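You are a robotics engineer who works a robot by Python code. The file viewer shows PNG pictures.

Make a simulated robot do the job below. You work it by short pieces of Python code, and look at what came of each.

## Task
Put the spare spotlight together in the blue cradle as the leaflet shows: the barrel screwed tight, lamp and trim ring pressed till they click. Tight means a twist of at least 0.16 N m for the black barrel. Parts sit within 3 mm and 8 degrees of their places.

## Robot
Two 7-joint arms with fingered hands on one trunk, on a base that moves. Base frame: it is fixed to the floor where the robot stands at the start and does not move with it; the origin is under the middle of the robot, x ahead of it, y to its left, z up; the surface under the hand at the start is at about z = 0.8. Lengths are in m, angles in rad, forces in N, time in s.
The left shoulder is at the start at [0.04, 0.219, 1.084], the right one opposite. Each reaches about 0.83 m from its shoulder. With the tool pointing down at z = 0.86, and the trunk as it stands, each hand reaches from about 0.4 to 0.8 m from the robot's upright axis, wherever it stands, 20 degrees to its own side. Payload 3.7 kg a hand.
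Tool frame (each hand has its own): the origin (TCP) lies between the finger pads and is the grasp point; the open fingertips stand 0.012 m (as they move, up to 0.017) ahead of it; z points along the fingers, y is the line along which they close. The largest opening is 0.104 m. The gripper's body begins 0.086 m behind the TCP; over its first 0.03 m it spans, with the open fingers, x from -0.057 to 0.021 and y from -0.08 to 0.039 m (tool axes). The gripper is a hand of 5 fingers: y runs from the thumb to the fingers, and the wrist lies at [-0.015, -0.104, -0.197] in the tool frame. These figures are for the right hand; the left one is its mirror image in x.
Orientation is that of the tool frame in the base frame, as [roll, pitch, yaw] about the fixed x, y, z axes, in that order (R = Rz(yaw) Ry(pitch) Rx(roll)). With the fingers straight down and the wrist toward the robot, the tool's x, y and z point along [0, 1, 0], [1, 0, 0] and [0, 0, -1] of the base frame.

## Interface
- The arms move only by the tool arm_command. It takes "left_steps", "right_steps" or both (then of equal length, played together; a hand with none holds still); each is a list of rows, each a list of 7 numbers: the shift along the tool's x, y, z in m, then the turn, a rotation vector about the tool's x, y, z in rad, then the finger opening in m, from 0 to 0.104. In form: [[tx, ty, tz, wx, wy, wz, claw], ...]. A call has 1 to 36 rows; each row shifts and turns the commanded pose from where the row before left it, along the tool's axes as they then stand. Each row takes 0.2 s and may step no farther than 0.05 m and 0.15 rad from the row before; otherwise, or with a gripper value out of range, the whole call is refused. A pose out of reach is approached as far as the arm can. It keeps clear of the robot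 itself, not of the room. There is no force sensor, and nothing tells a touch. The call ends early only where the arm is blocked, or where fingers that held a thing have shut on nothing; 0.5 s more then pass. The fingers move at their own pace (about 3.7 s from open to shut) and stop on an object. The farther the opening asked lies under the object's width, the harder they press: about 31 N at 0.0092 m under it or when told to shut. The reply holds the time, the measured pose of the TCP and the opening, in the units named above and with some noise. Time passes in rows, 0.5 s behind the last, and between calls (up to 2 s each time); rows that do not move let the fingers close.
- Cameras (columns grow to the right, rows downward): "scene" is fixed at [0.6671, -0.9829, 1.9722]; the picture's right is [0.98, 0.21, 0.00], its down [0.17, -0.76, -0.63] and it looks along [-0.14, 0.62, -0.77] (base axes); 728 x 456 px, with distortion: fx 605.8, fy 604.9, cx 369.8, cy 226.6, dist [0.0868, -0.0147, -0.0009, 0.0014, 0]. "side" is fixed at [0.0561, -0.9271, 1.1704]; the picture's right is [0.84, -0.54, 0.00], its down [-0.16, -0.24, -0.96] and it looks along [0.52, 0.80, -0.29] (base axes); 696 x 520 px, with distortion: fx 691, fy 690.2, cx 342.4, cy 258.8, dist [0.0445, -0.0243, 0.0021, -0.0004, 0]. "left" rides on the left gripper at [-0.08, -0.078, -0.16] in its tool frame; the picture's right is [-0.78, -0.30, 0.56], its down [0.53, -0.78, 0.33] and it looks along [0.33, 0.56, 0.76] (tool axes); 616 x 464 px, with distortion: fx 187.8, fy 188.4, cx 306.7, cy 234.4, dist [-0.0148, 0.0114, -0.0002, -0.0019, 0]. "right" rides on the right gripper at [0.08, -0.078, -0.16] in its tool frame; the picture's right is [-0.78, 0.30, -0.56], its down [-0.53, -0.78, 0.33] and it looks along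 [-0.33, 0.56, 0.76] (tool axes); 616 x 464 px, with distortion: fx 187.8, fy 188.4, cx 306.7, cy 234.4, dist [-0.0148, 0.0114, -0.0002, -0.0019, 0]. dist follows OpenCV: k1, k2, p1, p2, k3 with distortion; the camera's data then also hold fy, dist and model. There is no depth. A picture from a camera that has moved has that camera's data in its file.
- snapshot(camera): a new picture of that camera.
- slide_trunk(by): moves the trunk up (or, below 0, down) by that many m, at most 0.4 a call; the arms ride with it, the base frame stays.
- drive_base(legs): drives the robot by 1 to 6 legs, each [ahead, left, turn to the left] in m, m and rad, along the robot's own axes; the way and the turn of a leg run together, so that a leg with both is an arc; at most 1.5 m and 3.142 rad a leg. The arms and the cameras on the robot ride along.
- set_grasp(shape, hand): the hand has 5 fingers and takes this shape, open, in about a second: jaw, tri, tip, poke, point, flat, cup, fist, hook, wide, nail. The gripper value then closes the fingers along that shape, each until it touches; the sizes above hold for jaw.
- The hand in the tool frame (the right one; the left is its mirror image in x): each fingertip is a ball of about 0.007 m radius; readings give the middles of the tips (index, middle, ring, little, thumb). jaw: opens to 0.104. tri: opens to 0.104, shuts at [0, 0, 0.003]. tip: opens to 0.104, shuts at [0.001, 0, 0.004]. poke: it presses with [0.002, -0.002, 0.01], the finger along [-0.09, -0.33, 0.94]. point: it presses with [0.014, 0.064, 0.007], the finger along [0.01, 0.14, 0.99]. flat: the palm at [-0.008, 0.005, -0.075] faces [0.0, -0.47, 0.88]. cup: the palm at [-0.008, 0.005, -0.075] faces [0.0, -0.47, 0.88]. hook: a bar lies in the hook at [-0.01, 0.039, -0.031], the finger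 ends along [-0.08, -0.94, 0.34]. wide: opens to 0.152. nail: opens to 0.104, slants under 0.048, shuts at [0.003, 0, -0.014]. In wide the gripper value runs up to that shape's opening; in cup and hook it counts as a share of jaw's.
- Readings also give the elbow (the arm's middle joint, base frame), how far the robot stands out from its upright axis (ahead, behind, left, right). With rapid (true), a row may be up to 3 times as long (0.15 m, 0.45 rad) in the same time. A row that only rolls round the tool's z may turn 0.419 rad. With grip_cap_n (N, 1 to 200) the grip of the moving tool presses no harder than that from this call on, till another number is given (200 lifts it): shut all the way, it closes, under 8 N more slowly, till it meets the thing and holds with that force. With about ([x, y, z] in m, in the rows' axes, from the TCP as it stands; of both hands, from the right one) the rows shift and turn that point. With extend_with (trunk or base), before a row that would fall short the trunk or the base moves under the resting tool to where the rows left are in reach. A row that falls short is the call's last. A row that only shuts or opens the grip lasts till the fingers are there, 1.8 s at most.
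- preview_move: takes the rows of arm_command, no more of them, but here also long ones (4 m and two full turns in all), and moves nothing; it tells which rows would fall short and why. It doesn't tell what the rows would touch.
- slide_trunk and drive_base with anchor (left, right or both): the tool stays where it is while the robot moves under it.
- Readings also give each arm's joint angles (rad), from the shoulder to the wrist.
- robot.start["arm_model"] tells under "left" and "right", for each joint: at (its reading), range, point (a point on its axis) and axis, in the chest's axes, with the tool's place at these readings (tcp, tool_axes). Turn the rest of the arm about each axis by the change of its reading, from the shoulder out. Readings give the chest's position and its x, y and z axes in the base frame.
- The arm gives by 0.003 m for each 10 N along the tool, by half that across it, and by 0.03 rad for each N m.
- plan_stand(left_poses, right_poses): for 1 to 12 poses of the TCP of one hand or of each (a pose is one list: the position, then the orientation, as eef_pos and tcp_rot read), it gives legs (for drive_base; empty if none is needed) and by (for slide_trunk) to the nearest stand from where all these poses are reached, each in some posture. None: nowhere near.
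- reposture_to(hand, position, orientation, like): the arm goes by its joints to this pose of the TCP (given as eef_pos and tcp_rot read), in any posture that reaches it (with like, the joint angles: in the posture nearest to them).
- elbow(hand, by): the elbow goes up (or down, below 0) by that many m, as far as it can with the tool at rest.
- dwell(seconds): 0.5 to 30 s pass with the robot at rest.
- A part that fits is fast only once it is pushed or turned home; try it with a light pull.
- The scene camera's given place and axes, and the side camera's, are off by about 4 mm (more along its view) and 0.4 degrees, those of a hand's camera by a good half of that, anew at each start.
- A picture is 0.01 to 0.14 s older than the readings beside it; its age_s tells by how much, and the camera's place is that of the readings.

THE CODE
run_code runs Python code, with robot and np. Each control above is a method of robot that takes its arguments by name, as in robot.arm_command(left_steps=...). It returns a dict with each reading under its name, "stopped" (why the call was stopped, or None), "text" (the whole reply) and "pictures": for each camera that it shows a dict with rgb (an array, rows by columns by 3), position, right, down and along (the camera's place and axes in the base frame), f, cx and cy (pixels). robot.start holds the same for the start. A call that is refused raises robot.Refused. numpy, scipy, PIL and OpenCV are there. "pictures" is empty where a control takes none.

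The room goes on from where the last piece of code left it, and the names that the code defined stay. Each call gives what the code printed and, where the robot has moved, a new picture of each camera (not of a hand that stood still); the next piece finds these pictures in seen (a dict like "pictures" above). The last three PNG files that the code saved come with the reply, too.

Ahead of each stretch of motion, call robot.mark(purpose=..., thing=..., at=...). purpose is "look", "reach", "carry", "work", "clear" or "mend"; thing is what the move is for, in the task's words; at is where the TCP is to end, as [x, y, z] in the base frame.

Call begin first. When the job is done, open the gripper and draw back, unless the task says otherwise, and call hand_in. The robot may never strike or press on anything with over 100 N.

Request:
begin()

```text
The code runs in /workdir/runs/start0.
time_s: 0.0
left_eef_pos: [0.5594, 0.2207, 1.124]
left_tcp_rot: [-3.139, 0.0, 1.57]
left_gripper_width: 0.1037
left_shape: jaw
left_fingertips: [[-0.0055, 0.0579, 0.0024], [0.0111, 0.0598, 0.004], [0.0283, 0.0601, -0.0006], [0.0426, 0.0568, -0.0188], [0.0002, -0.0594, 0.0026]]
left_joint angles: [1.597, 0.565, -0.745, 1.485, 0.981, -1.922, 0.593]
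left_elbow: [0.3111, 0.378, 1.1056]
right_eef_pos: [0.5151, -0.2269, 1.0987]
right_tcp_rot: [3.142, 0.0, 1.57]
right_gripper_width: 0.1034
right_shape: jaw
right_fingertips: [[0.0052, 0.0588, 0.0029], [-0.0114, 0.0585, 0.004], [-0.0277, 0.059, 0.0001], [-0.0427, 0.0572, -0.019], [0.0001, -0.059, 0.0017]]
right_joint angles: [1.599, 0.749, -0.86, 1.737, -1.981, 1.873, -2.377]
right_elbow: [0.2815, -0.4217, 1.1051]
trunk travel left (down, up): [-0.321, 0.15]
robot x, y, heading: [0.0009, -0.0003, 0.001]
stands out: [0.635, 0.388, 0.457, 0.504]
chest position: [0.003, -0.0, 1.0839]
chest axes: [[1.0, 0.0, -0.0024], [0.0, 1.0, 0.0002], [0.0024, -0.0002, 1.0]]
at 0 s; pictures: scene, right, left, side
```

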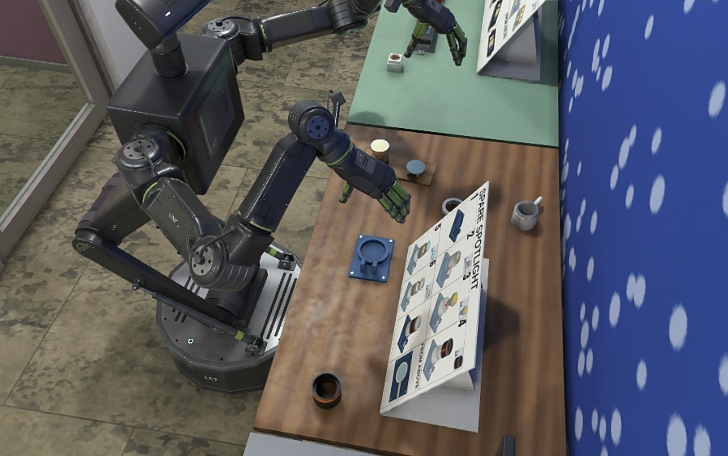

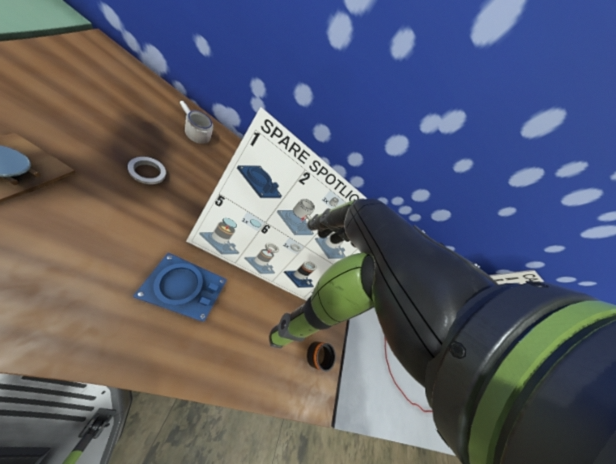

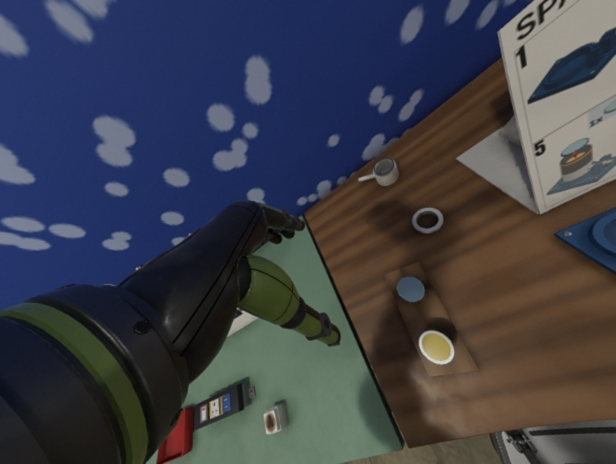

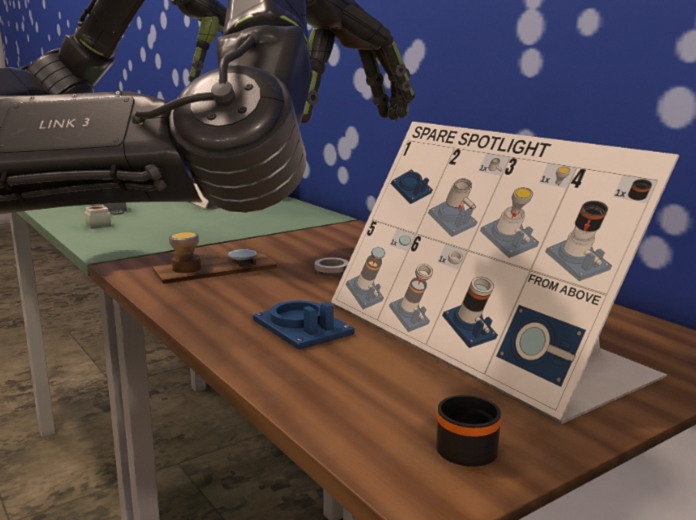

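```python
from PIL import Image
import cv2, json
print(robot.start.keys())
P0=robot.start['pictures']
for k,v in P0.items():
    print(k,{a:(b if a!='rgb' else b.shape) for a,b in v.items()})
def crop(pic,box,s,name):
    rgb=pic['rgb'] if isinstance(pic,dict) else pic
    im=Image.fromarray(np.asarray(rgb).astype(np.uint8)).crop(box)
    im=im.resize((int(im.width*s),int(im.height*s)),Image.BICUBIC); im.save(name); return im
crop(P0['side'],(325,110,690,430),4,'a.png')
crop(P0['scene'],(360,170,520,440),5,'b.png')
print(json.dumps(robot.start['arm_model'],default=str))
```

```text
dict_keys(['stopped', 'text', 'time_s', 'left_eef_pos', 'left_tcp_rot', 'left_gripper_width', 'left_shape', 'left_fingertips', 'left_joint angles', 'left_elbow', 'right_eef_pos', 'right_tcp_rot', 'right_gripper_width', 'right_shape', 'right_fingertips', 'right_joint angles', 'right_elbow', 'trunk travel left (down, up)', 'robot x, y, heading', 'stands out', 'chest position', 'chest axes', 'pictures', 'arm_model'])
scene {'position': array([ 0.6671, -0.9829,  1.9722]), 'right': array([0.9767, 0.2147, 0.    ]), 'down': array([ 0.166 , -0.7553, -0.634 ]), 'along': array([-0.1361,  0.6192, -0.7734]), 'f': 605.8, 'cx': 369.8, 'cy': 226.6, 'fy': 604.9, 'dist': array([ 0.0868, -0.0147, -0.0009,  0.0014,  0.    ]), 'model': 'radial', 'age_s': 0.058, 'rgb': (456, 728, 3)}
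right {'position': array([ 0.4361, -0.1474,  1.2577]), 'right': array([ 0.2991, -0.7754,  0.5561]), 'down': array([-0.7766, -0.5364, -0.3302]), 'along': array([ 0.5544, -0.3331, -0.7627]), 'f': 187.8, 'cx': 306.7, 'cy': 234.4, 'fy': 188.4, 'dist': array([-0.0148,  0.0114, -0.0002, -0.0019,  0.    ]), 'model': 'radial', 'age_s': 0.038, 'rgb': (464, 616, 3)}
left {'position': array([0.4831, 0.1398, 1.2846]), 'right': array([-0.2976, -0.7757, -0.5567]), 'down': array([-0.7766,  0.5357, -0.3314]), 'along': array([ 0.5553,  0.3337, -0.7617]), 'f': 187.8, 'cx': 306.7, 'cy': 234.4, 'fy': 188.4, 'dist': array([-0.0148,  0.0114, -0.0002, -0.0019,  0.    ]), 'model': 'radial', 'age_s': 0.03, 'rgb': (464, 616, 3)}
side {'position': array([ 0.0561, -0.9271,  1.1704]), 'right': array([ 0.8394, -0.5435,  0.    ]), 'down': array([-0.1572, -0.2428, -0.9572]), 'along': array([ 0.5203,  0.8035, -0.2893]), 'f': 691.0, 'cx': 342.4, 'cy': 258.8, 'fy': 690.2, 'dist': array([ 0.0445, -0.0243,  0.0021, -0.0004,  0.    ]), 'model': 'radial', 'age_s': 0.057, 'rgb': (520, 696, 3)}
{"left": {"at": [1.59767, 0.56531, -0.74473, 1.48562, 0.98122, -1.92231, 0.59324], "range": [[-1.15192, 2.96706], [-0.40143, 2.56563], [-2.56563, 2.56563], [0.03491, 2.51327], [-2.86234, 2.86234], [-2.00713, 2.00713], [-3.00197, 3.00197]], "point": [[0.0375, 0.1508, 0.0007], [0.0375, 0.2193, 0.0006], [0.1178, 0.2703, 0.003], [0.312, 0.3778, 0.0233], [0.3669, 0.3403, 0.0924], [0.4489, 0.2358, 0.2407], [0.4822, 0.2358, 0.1969]], "axis": [[0.0, -1.0, 0.0002], [-0.0292, 0.0002, 0.9996], [-0.8441, -0.5356, -0.0245], [0.4134, -0.621, -0.6659], [-0.412, 0.5246, -0.745], [-0.4451, -0.8293, -0.3379], [-0.6046, 0.0, 0.7965]], "slides": [false, false, false, false, false, false, false], "tcp": [0.5541, 0.2208, 0.0438], "tool_axes":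 [[-0.0002, 1.0, -0.0001], [1.0, 0.0002, 0.0035], [0.0035, -0.0001, -1.0]]}, "right": {"at": [1.59837, 0.7491, -0.86062, 1.73678, -1.9813, 1.87344, -2.37784], "range": [[-1.15192, 2.96706], [-0.40143, 2.56563], [-2.56563, 2.56563], [0.03491, 2.51327], [-2.86234, 2.86234], [-2.00713, 2.00713], [-3.00197, 3.00197]], "point": [[0.0375, -0.1504, 0.0007], [0.0375, -0.2189, 0.0007], [0.1071, -0.2838, 0.0028], [0.2796, -0.4239, 0.021], [0.3302, -0.3736, 0.085], [0.4036, -0.2421, 0.2152], [0.4369, -0.2421, 0.1714]], "axis": [[0.0, -1.0, 0.0002], [0.0299, -0.0002, -0.9996], [0.7319, -0.681, 0.022], [-0.4665, -0.4773, 0.7447], [0.3689, 0.6602, 0.6542], [-0.551, 0.7222, -0.4182], [0.6046, 0.0001, -0.7965]], "slides": [false, false, false, false, false, false, false], "tcp": [0.5088, -0.2271, 0.0184], "tool_axes": [[-0.0002, 1.0, 0.0], [1.0, 0.0002, 0.0035], [0.0035, 0.0, -1.0]]}}
at 0 s; pictures: a.png, b.png
```

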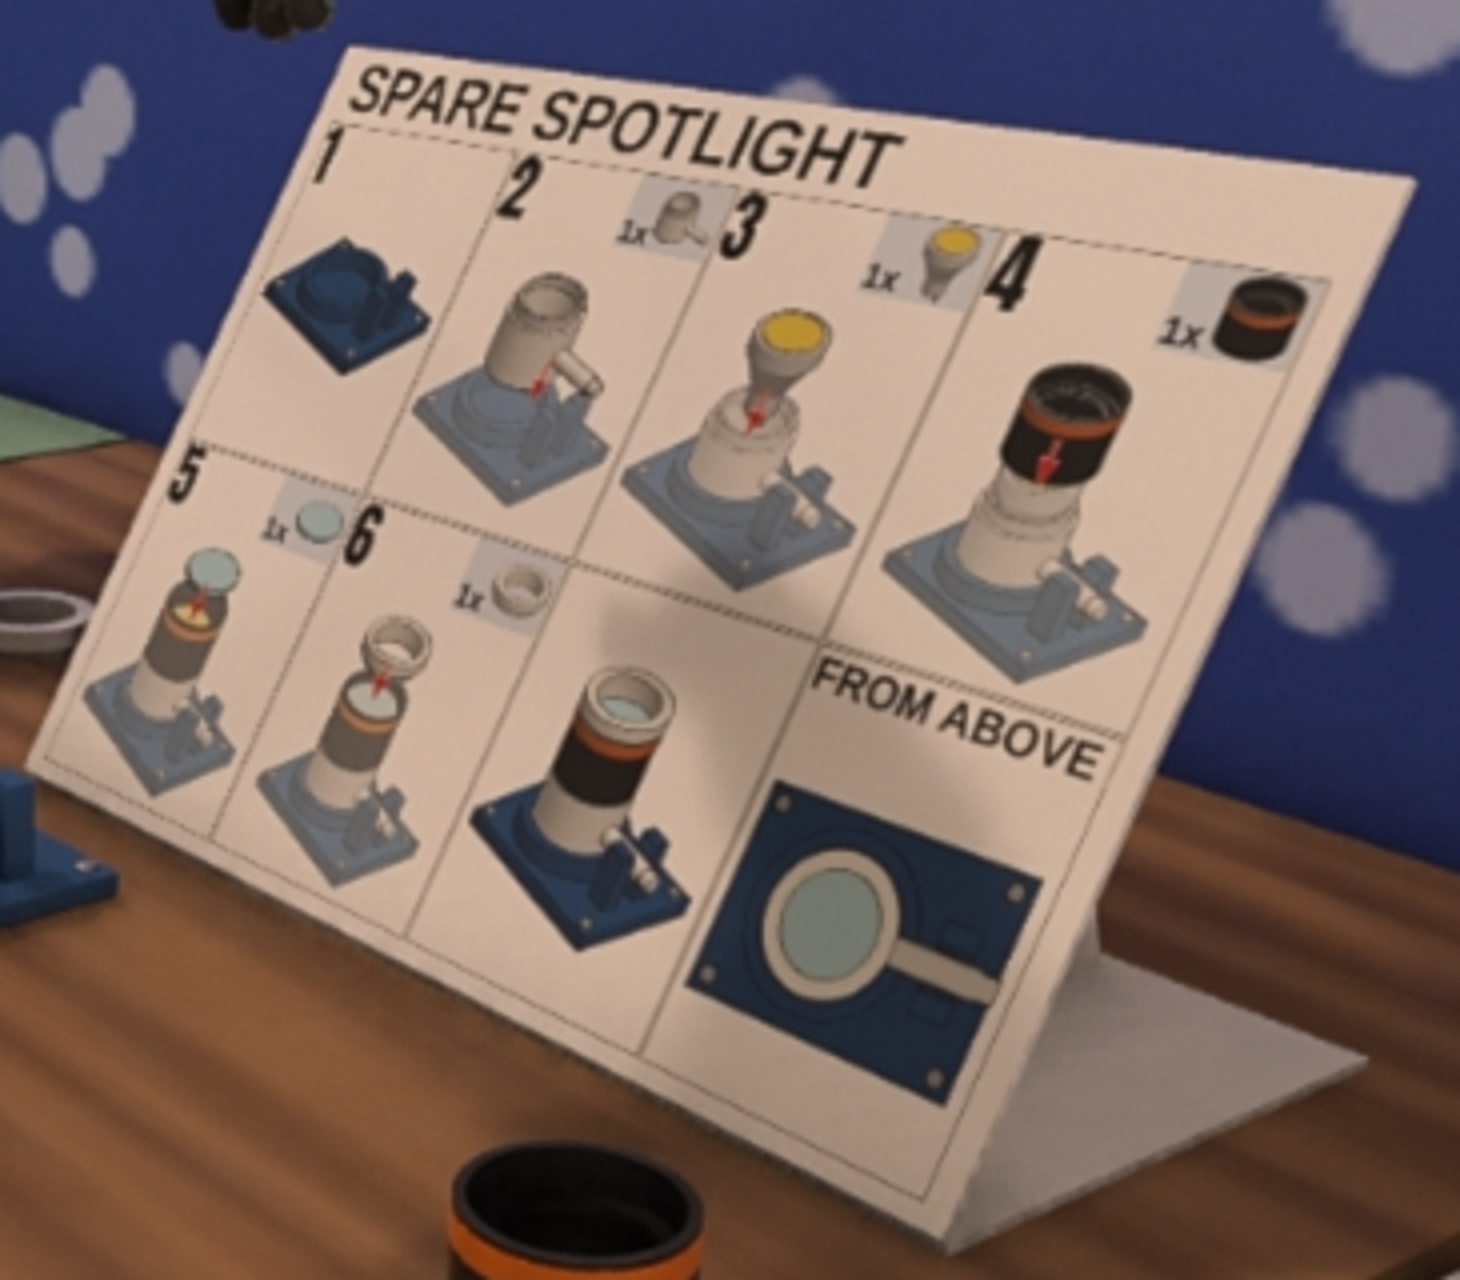

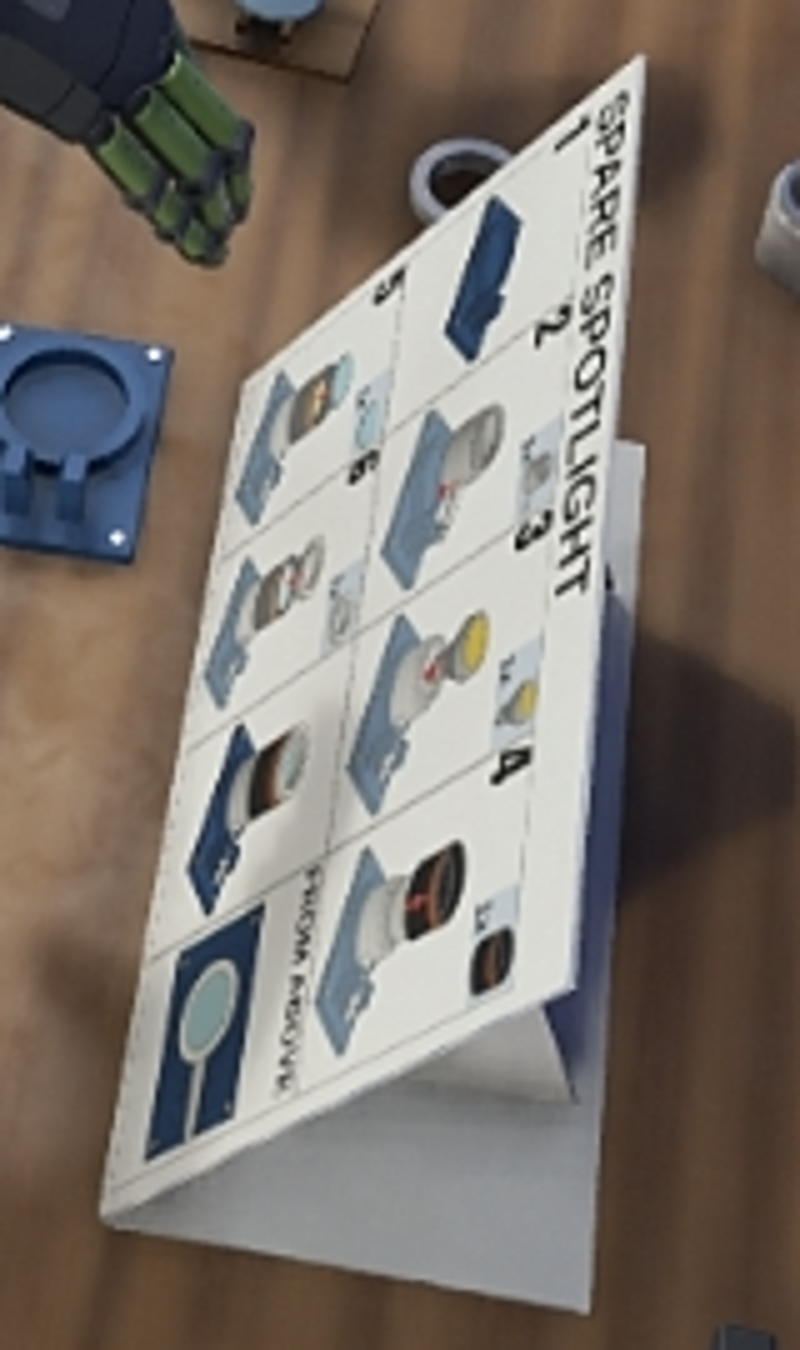

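```python
def avg(cam,n=8):
    ps=[]
    for i in range(n):
        r=robot.snapshot(camera=cam)
        ps.append(r['pictures'][cam])
    p=dict(ps[-1]); p['rgb']=np.mean([q['rgb'].astype(float) for q in ps],0)
    for k in ['position','right','down','along']:
        p[k]=np.mean([q[k] for q in ps],0)
    return p
r=robot.snapshot(camera='side'); print(r['text'], r.keys())
A0={c:avg(c) for c in ['scene','side','left','right']}
def cropg(pic,box,s,name=None,gain=1.0,gamma=1.0,tick=10):
    rgb=pic['rgb'] if isinstance(pic,dict) else pic
    x0,y0,x1,y1=box
    a=np.asarray(rgb,float)[y0:y1,x0:x1]
    a=cv2.resize(a,None,fx=s,fy=s,interpolation=cv2.INTER_CUBIC)
    a=255*np.clip(a*gain/255,0,1)**gamma
    a=np.ascontiguousarray(a.astype(np.uint8))
    if tick:
        for x in range((x0//tick+1)*tick,x1,tick):
            X=int((x-x0+0.5)*s); cv2.line(a,(X,0),(X,8),(255,255,0),1); cv2.putText(a,str(x),(X-12,20),0,0.4,(255,255,0),1)
        for y in range((y0//tick+1)*tick,y1,tick):
            Y=int((y-y0+0.5)*s); cv2.line(a,(0,Y),(8,Y),(255,255,0),1); cv2.putText(a,str(y),(10,Y+4),0,0.4,(255,255,0),1)
    if name: Image.fromarray(a).save(name)
    return a
cropg(A0['side'],(140,215,370,360),6,'a.png',gamma=0.75)
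cropg(A0['scene'],(335,125,555,295),6,'b.png',gamma=0.8)
cropg(A0['left'],(340,145,500,385),5,'c.png',gamma=0.7);
print(robot.snapshot(camera='side')['text'])
```

```text
taken dict_keys(['stopped', 'text', 'taken', 'pictures'])
taken
at 0 s; pictures: a.png, b.png, c.png
```

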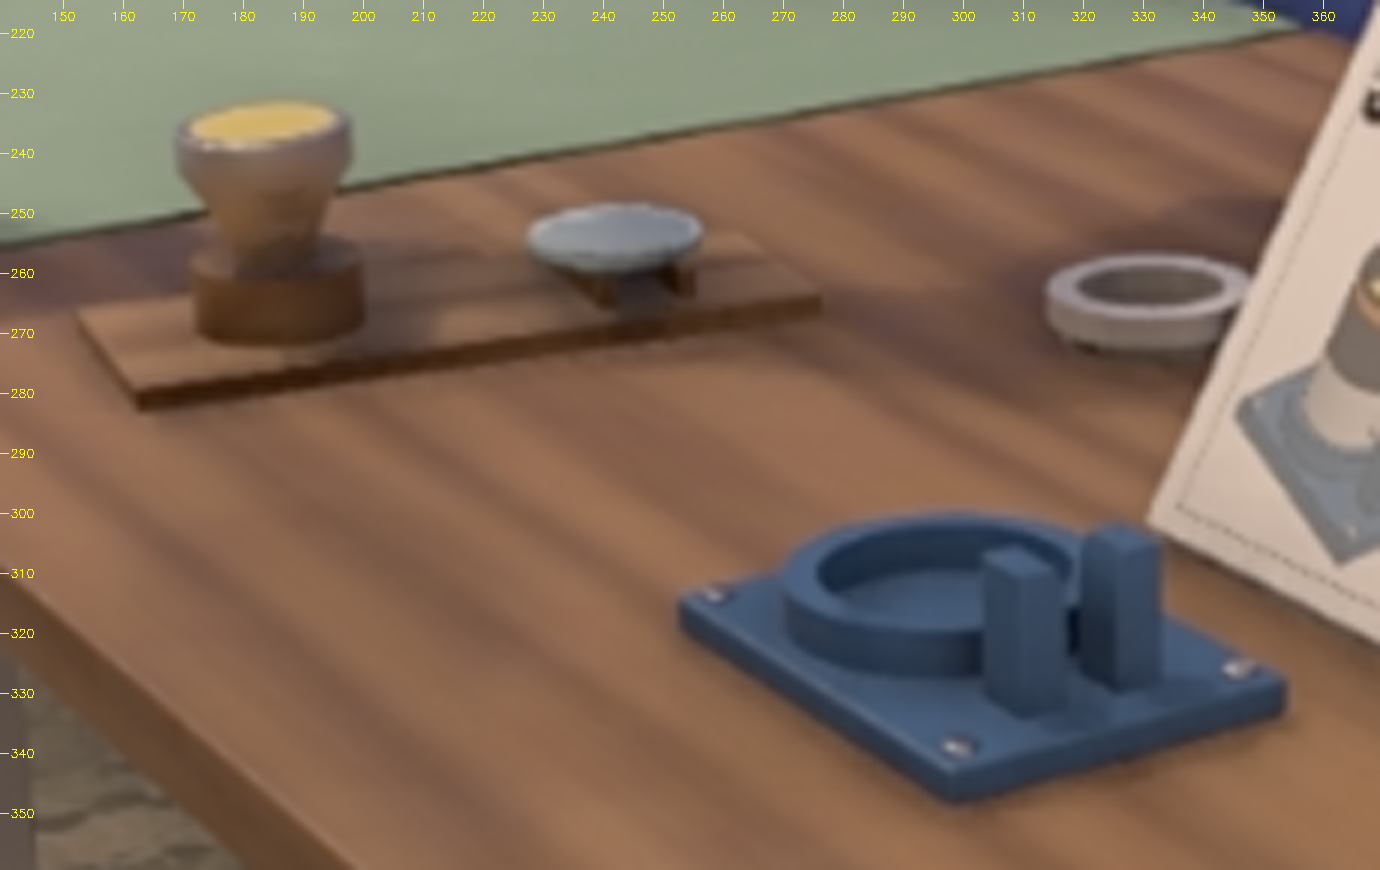

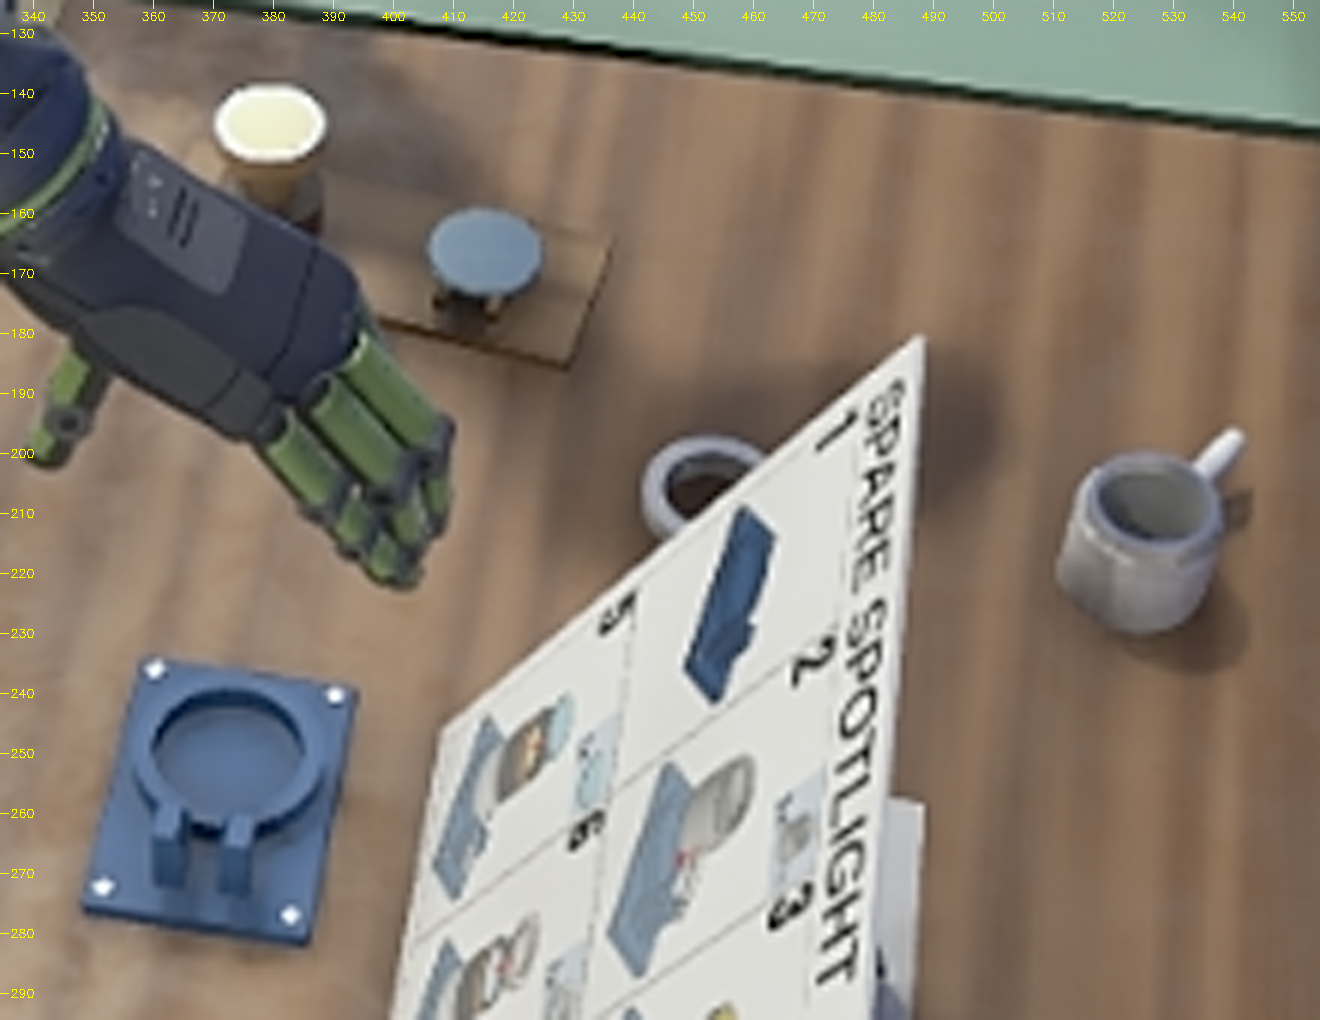

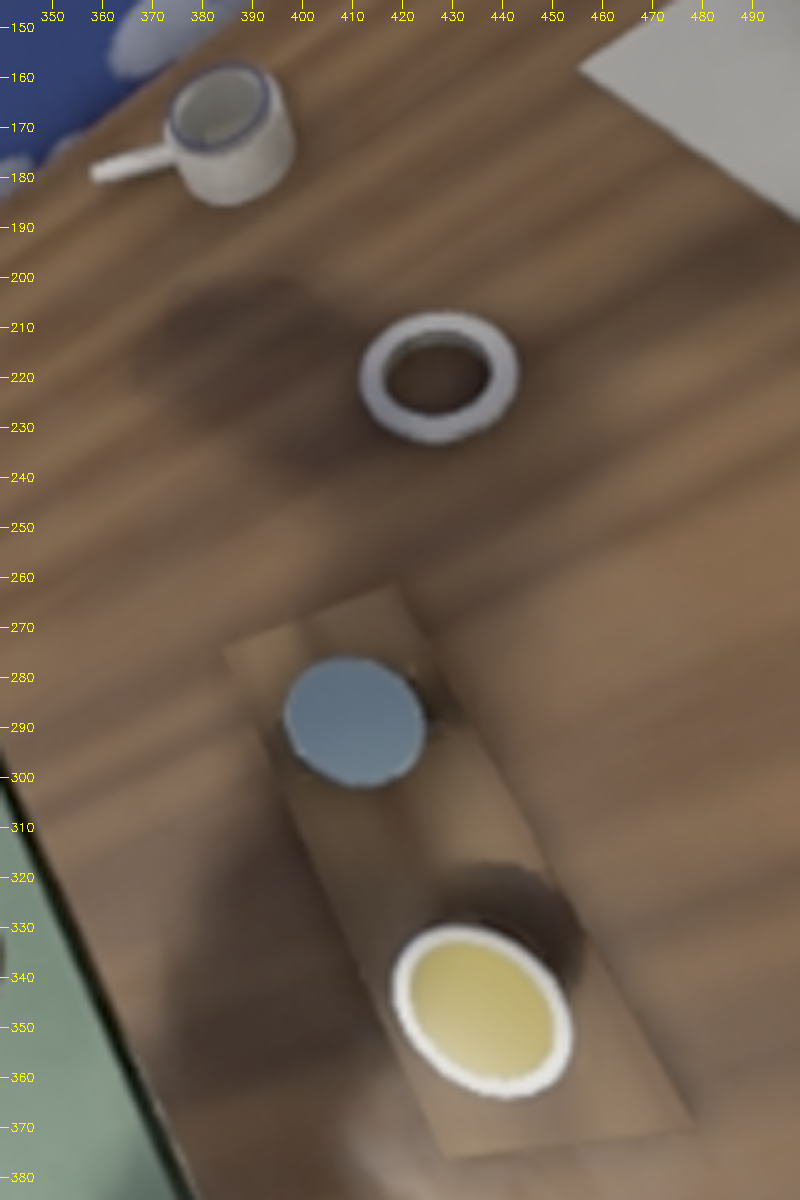

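```python
cropg(A0['right'],(0,90,240,330),5,'a.png',gamma=0.8)
cropg(A0['side'],(420,380,520,480),8,'b.png',gamma=0.55)
cropg(A0['side'],(325,110,690,430),4,'c.png',gamma=1.0,tick=20);
```

```text
at 0 s; pictures: a.png, b.png, c.png
```

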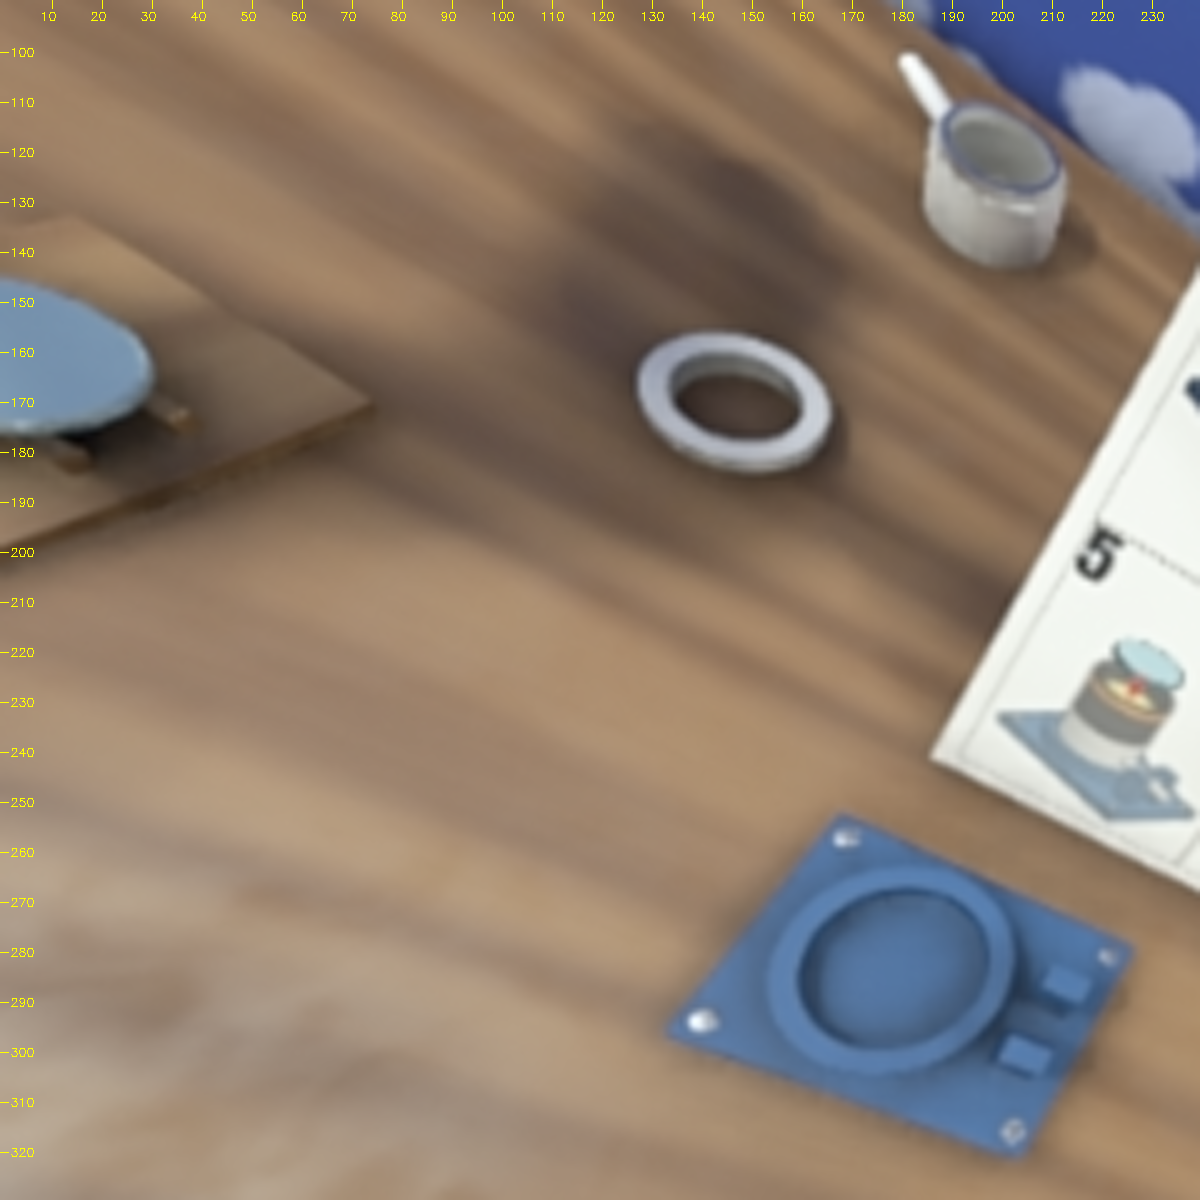

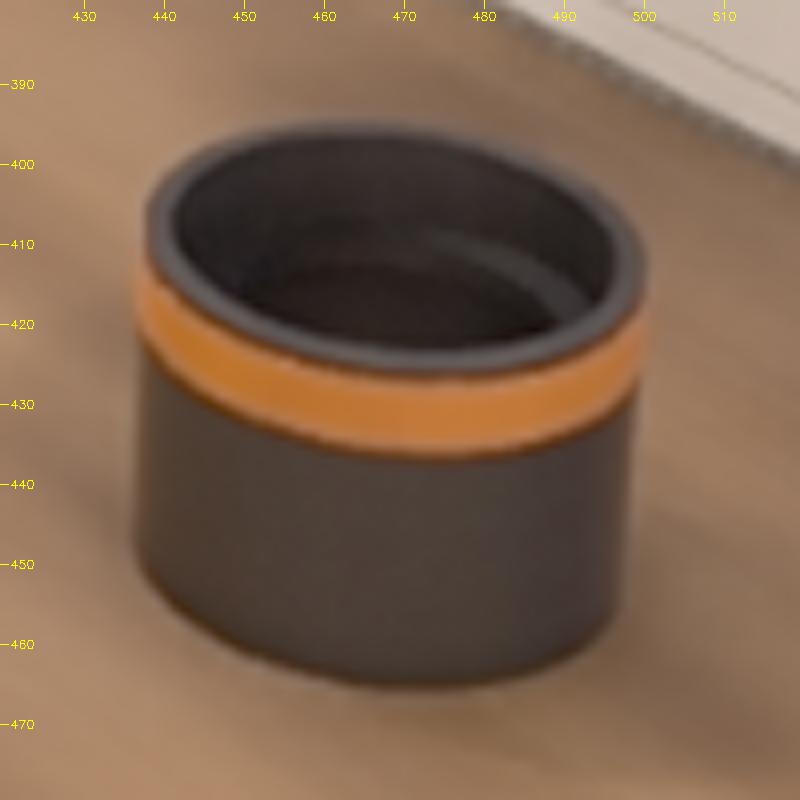

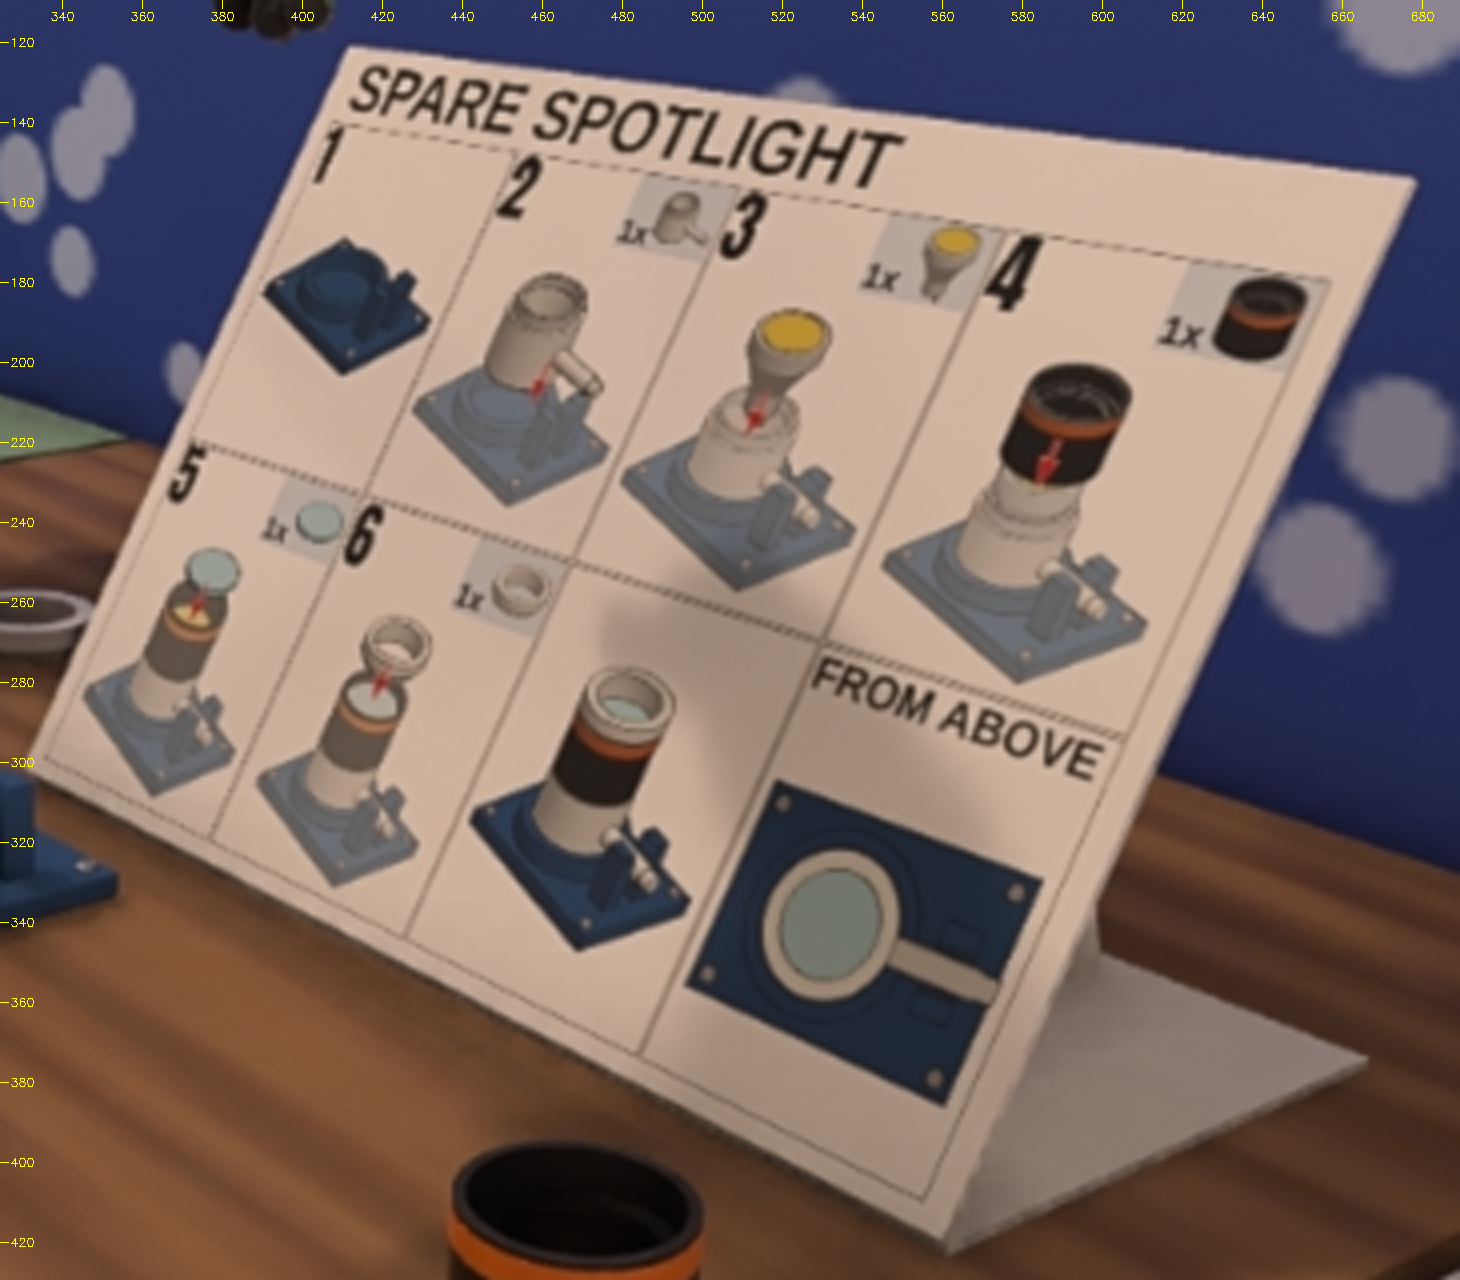

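```python
from scipy.spatial.transform import Rotation as Rot
from scipy.optimize import least_squares
np.set_printoptions(precision=4,suppress=True,linewidth=160)
def camR(p):
    R=np.array([p['right'],p['down'],p['along']],float)
    u,s,vt=np.linalg.svd(R); return u@vt
def Kof(p): return np.array([[p['f'],0,p['cx']],[0,p['fy'],p['cy']],[0,0,1.]])
def proj(p,X):
    X=np.atleast_2d(np.asarray(X,float)); Xc=(X-p['position'])@camR(p).T
    x=Xc[:,0]/Xc[:,2]; y=Xc[:,1]/Xc[:,2]; k1,k2,p1,p2,k3=p['dist']; r2=x*x+y*y
    d=1+k1*r2+k2*r2*r2+k3*r2**3
    xd=x*d+2*p1*x*y+p2*(r2+2*x*x); yd=y*d+p1*(r2+2*y*y)+2*p2*x*y
    return np.stack([p['f']*xd+p['cx'],p['fy']*yd+p['cy']],1)
def ray(p,uv):
    q=cv2.undistortPointsIter(np.array([[uv]],float),Kof(p),np.asarray(p['dist'],float),None,None,(cv2.TERM_CRITERIA_COUNT|cv2.TERM_CRITERIA_EPS,100,1e-9))[0,0]
    d=camR(p).T@np.array([q[0],q[1],1]); return d/np.linalg.norm(d)
def onz(p,uv,z):
    d=ray(p,uv); t=(z-p['position'][2])/d[2]; return p['position']+t*d
def tri(obs):
    A=np.zeros((3,3));b=np.zeros(3)
    for p,uv in obs:
        d=ray(p,uv);M=np.eye(3)-np.outer(d,d);A+=M;b+=M@p['position']
    X=np.linalg.solve(A,b)
    return X,np.array([proj(p,X)[0]-uv for p,uv in obs])
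def cc(box,s,X,Y): return (box[0]+X/s-0.5,box[1]+Y/s-0.5)
sc=lambda X,Y:cc((335,125),6,X,Y); si=lambda X,Y:cc((140,215),6,X,Y); ri=lambda X,Y:cc((0,90),5,X,Y); le=lambda X,Y:cc((340,145),5,X,Y); s2=lambda X,Y:cc((325,110),4,X,Y); sc2=lambda X,Y:cc((360,170),5,X,Y)
F={
'sA':dict(scene=sc(155,669),right=ri(702,1021),side=si(716,594)),
'sB':dict(scene=sc(335,695),right=ri(846,838)),
'sC':dict(scene=sc(291,915),right=ri(1107,957),side=si(1238,667)),
'sD':dict(scene=sc(103,887),right=ri(1013,1132),side=si(957,746)),
'lamp':dict(scene=sc(271,123),side=si(264,124),left=le(482,1010)),
'lens':dict(scene=sc(485,251),side=si(615,232),left=le(355,721)),
'ring':dict(side=si(1150,285),left=le(439,377),right=ri(734,398)),
'hous':dict(scene=sc(1150,498),left=le(220,108),right=ri(1000,148)),
'stem':dict(scene=sc(1236,437),left=le(93,173),right=ri(907,60)),
'lfBL':dict(scene=sc(441,729),side=si(1146,522),right=ri(930,757)),
'lfTL':dict(scene=sc(921,335),side=s2(348,46),right=(261,108)),
'lfTR':dict(scene=sc2(573,988),side=s2(1416,178)),
'lfBR':dict(scene=sc2(101,1222),side=s2(947,1253)),
'lfbase':dict(scene=sc2(589,1311),side=s2(1367,1058)),
'trayc':dict(scene=sc(568,361),side=si(821,295),right=ri(374,403),left=le(394,583)),
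'barrel':dict(scene=(326,384),side=cc((420,380),8,396,247),right=(322,355)),
}
for k,o in F.items():
    X,res=tri([(A0[c],uv) for c,uv in o.items()]); print(k,X,list(o),res.round(1).tolist())
```

```text
sA [ 0.451  -0.0893  0.8129] ['scene', 'right', 'side'] [[1.6, 0.5], [1.9, 0.4], [-3.7, -0.7]]
sB [ 0.5227 -0.0851  0.8131] ['scene', 'right'] [[0.7, -0.3], [-0.2, 1.0]]
sC [ 0.5288 -0.1956  0.8123] ['scene', 'right', 'side'] [[1.5, 0.4], [1.6, 0.1], [-4.0, 0.1]]
sD [ 0.4551 -0.1987  0.8121] ['scene', 'right', 'side'] [[1.5, 0.5], [1.3, 0.3], [-3.7, -0.3]]
lamp [0.4446 0.1746 0.8706] ['scene', 'side', 'left'] [[2.0, 0.9], [-2.0, -0.8], [1.6, 1.6]]
lens [0.5446 0.1612 0.8264] ['scene', 'side', 'left'] [[1.9, 0.8], [-1.8, -0.9], [1.3, 1.1]]
ring [0.6627 0.0517 0.8169] ['side', 'left', 'right'] [[-1.9, -0.1], [-0.4, 0.6], [2.8, -0.0]]
hous [0.8298 0.0516 0.858 ] ['scene', 'left', 'right'] [[0.7, -0.7], [0.7, 1.0], [0.8, -0.1]]
stem [0.8668 0.1191 0.831 ] ['scene', 'left', 'right'] [[0.7, -0.8], [0.9, 1.3], [1.1, -0.4]]
lfBL [ 0.5695 -0.091   0.8075] ['scene', 'side', 'right'] [[1.6, 0.6], [-3.7, -0.6], [1.5, 0.5]]
lfTL [ 0.7203 -0.0878  1.0674] ['scene', 'side', 'right'] [[1.0, 0.6], [-2.3, -0.1], [1.1, 0.4]]
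lfTR [ 0.7358 -0.511   1.0674] ['scene', 'side'] [[0.4, 1.2], [-1.8, -0.8]]
lfBR [ 0.585  -0.5161  0.8064] ['scene', 'side'] [[0.4, 1.8], [-3.0, -1.9]]
lfbase [ 0.775  -0.5086  0.8073] ['scene', 'side'] [[0.3, 1.5], [-2.2, -1.2]]
trayc [0.5892 0.1175 0.8113] ['scene', 'side', 'right', 'left'] [[1.8, 0.7], [-2.1, -1.3], [2.4, 0.1], [1.1, 1.7]]
barrel [ 0.4741 -0.4899  0.8372] ['scene', 'side', 'right'] [[2.2, 1.1], [-8.5, 1.8], [2.2, -0.1]]
at 0 s; pictures: none, as the robot has not moved
```

```python
for i in range(4):
    p=robot.snapshot(camera='left')['pictures']['left']; print(p['position'],p['right'],p['along'],p['age_s'])
for uv in [(345,125),(254,430),(558,147),(566,455)]: print('table',onz(A0['scene'],uv,0.805))
for uv in [(88,266),(355,518)]: print('table',onz(A0['side'],uv,0.805))
for z in (0.1,0.2,0.3): print('base',z,onz(A0['scene'],(157,320),z),onz(A0['scene'],(228,372),z),onz(A0['scene'],(298,258),z))
def Rh(h):  # tool down, heading h (deg) of the tool's y
    return Rot.from_euler('xyz',[np.pi,0,np.pi/2+np.radians(h)]).as_matrix()
def pose6(p,h): return list(map(float,p))+[np.pi,0,float((np.pi/2+np.radians(h)+np.pi)%(2*np.pi)-np.pi)]
for h in [-20,0,15,30]:
    r=robot.plan_stand(left_poses=[pose6([0.83,0.052,0.845],h),pose6([0.488,-0.125,0.853],h-149),pose6([0.488,-0.125,0.93],h-149)])
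    print('L',h,r['text'])
for h in [90,105,120,150]:
    r=robot.plan_stand(right_poses=[pose6([0.83,0.052,0.845],h),pose6([0.488,-0.125,0.853],h-149),pose6([0.488,-0.125,0.93],h-149)])
    print('R',h,r['text'])
cropg(A0['scene'],(60,0,480,420),3,'a.png',gamma=0.7,tick=20)
cropg(A0['side'],(0,0,430,520),2.5,'b.png',gamma=0.7,tick=20);
```

```text
[0.4831 0.1398 1.2846] [-0.2976 -0.7757 -0.5567] [ 0.5553  0.3337 -0.7617] 0.03
[0.4831 0.1398 1.2846] [-0.2976 -0.7757 -0.5567] [ 0.5553  0.3337 -0.7617] 0.03
[0.4831 0.1398 1.2846] [-0.2976 -0.7757 -0.5567] [ 0.5553  0.3337 -0.7617] 0.03
[0.4831 0.1398 1.2846] [-0.2976 -0.7757 -0.5567] [ 0.5553  0.3337 -0.7617] 0.03
table [0.3105 0.3063 0.805 ]
table [ 0.352  -0.5947  0.805 ]
table [0.9077 0.3407 0.805 ]
table [ 0.9394 -0.5111  0.805 ]
table [0.3146 0.2952 0.805 ]
table [ 0.3259 -0.5293  0.805 ]
base 0.1 [-0.3016 -0.0598  0.1   ] [ 0.0122 -0.1948  0.1   ] [0.1025 0.305  0.1   ]
base 0.2 [-0.2499 -0.1091  0.2   ] [ 0.0472 -0.2369  0.2   ] [0.1326 0.2362 0.2   ]
base 0.3 [-0.1981 -0.1584  0.3   ] [ 0.0822 -0.279   0.3   ] [0.1628 0.1674 0.3   ]
L -20 legs: [[0.225, 0.0, 0.0]]
by: 0.0
L 0 legs: [[0.225, 0.0, 0.0]]
by: 0.0
L 15 legs: [[0.225, -0.075, 0.0]]
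by: 0.0
L 30 legs: [[0.225, -0.075, 0.0]]
by: 0.0
R 90 legs: [[0.3, -0.15, 0.0], [0.0, 0.0, 0.524]]
by: 0.1
R 105 legs: [[0.225, -0.225, 0.0], [0.0, 0.0, 1.047]]
by: 0.0
R 120 legs: None
by: None
R 150 legs: None
by: None
at 0 s; pictures: scene, side, a.png, b.png
```

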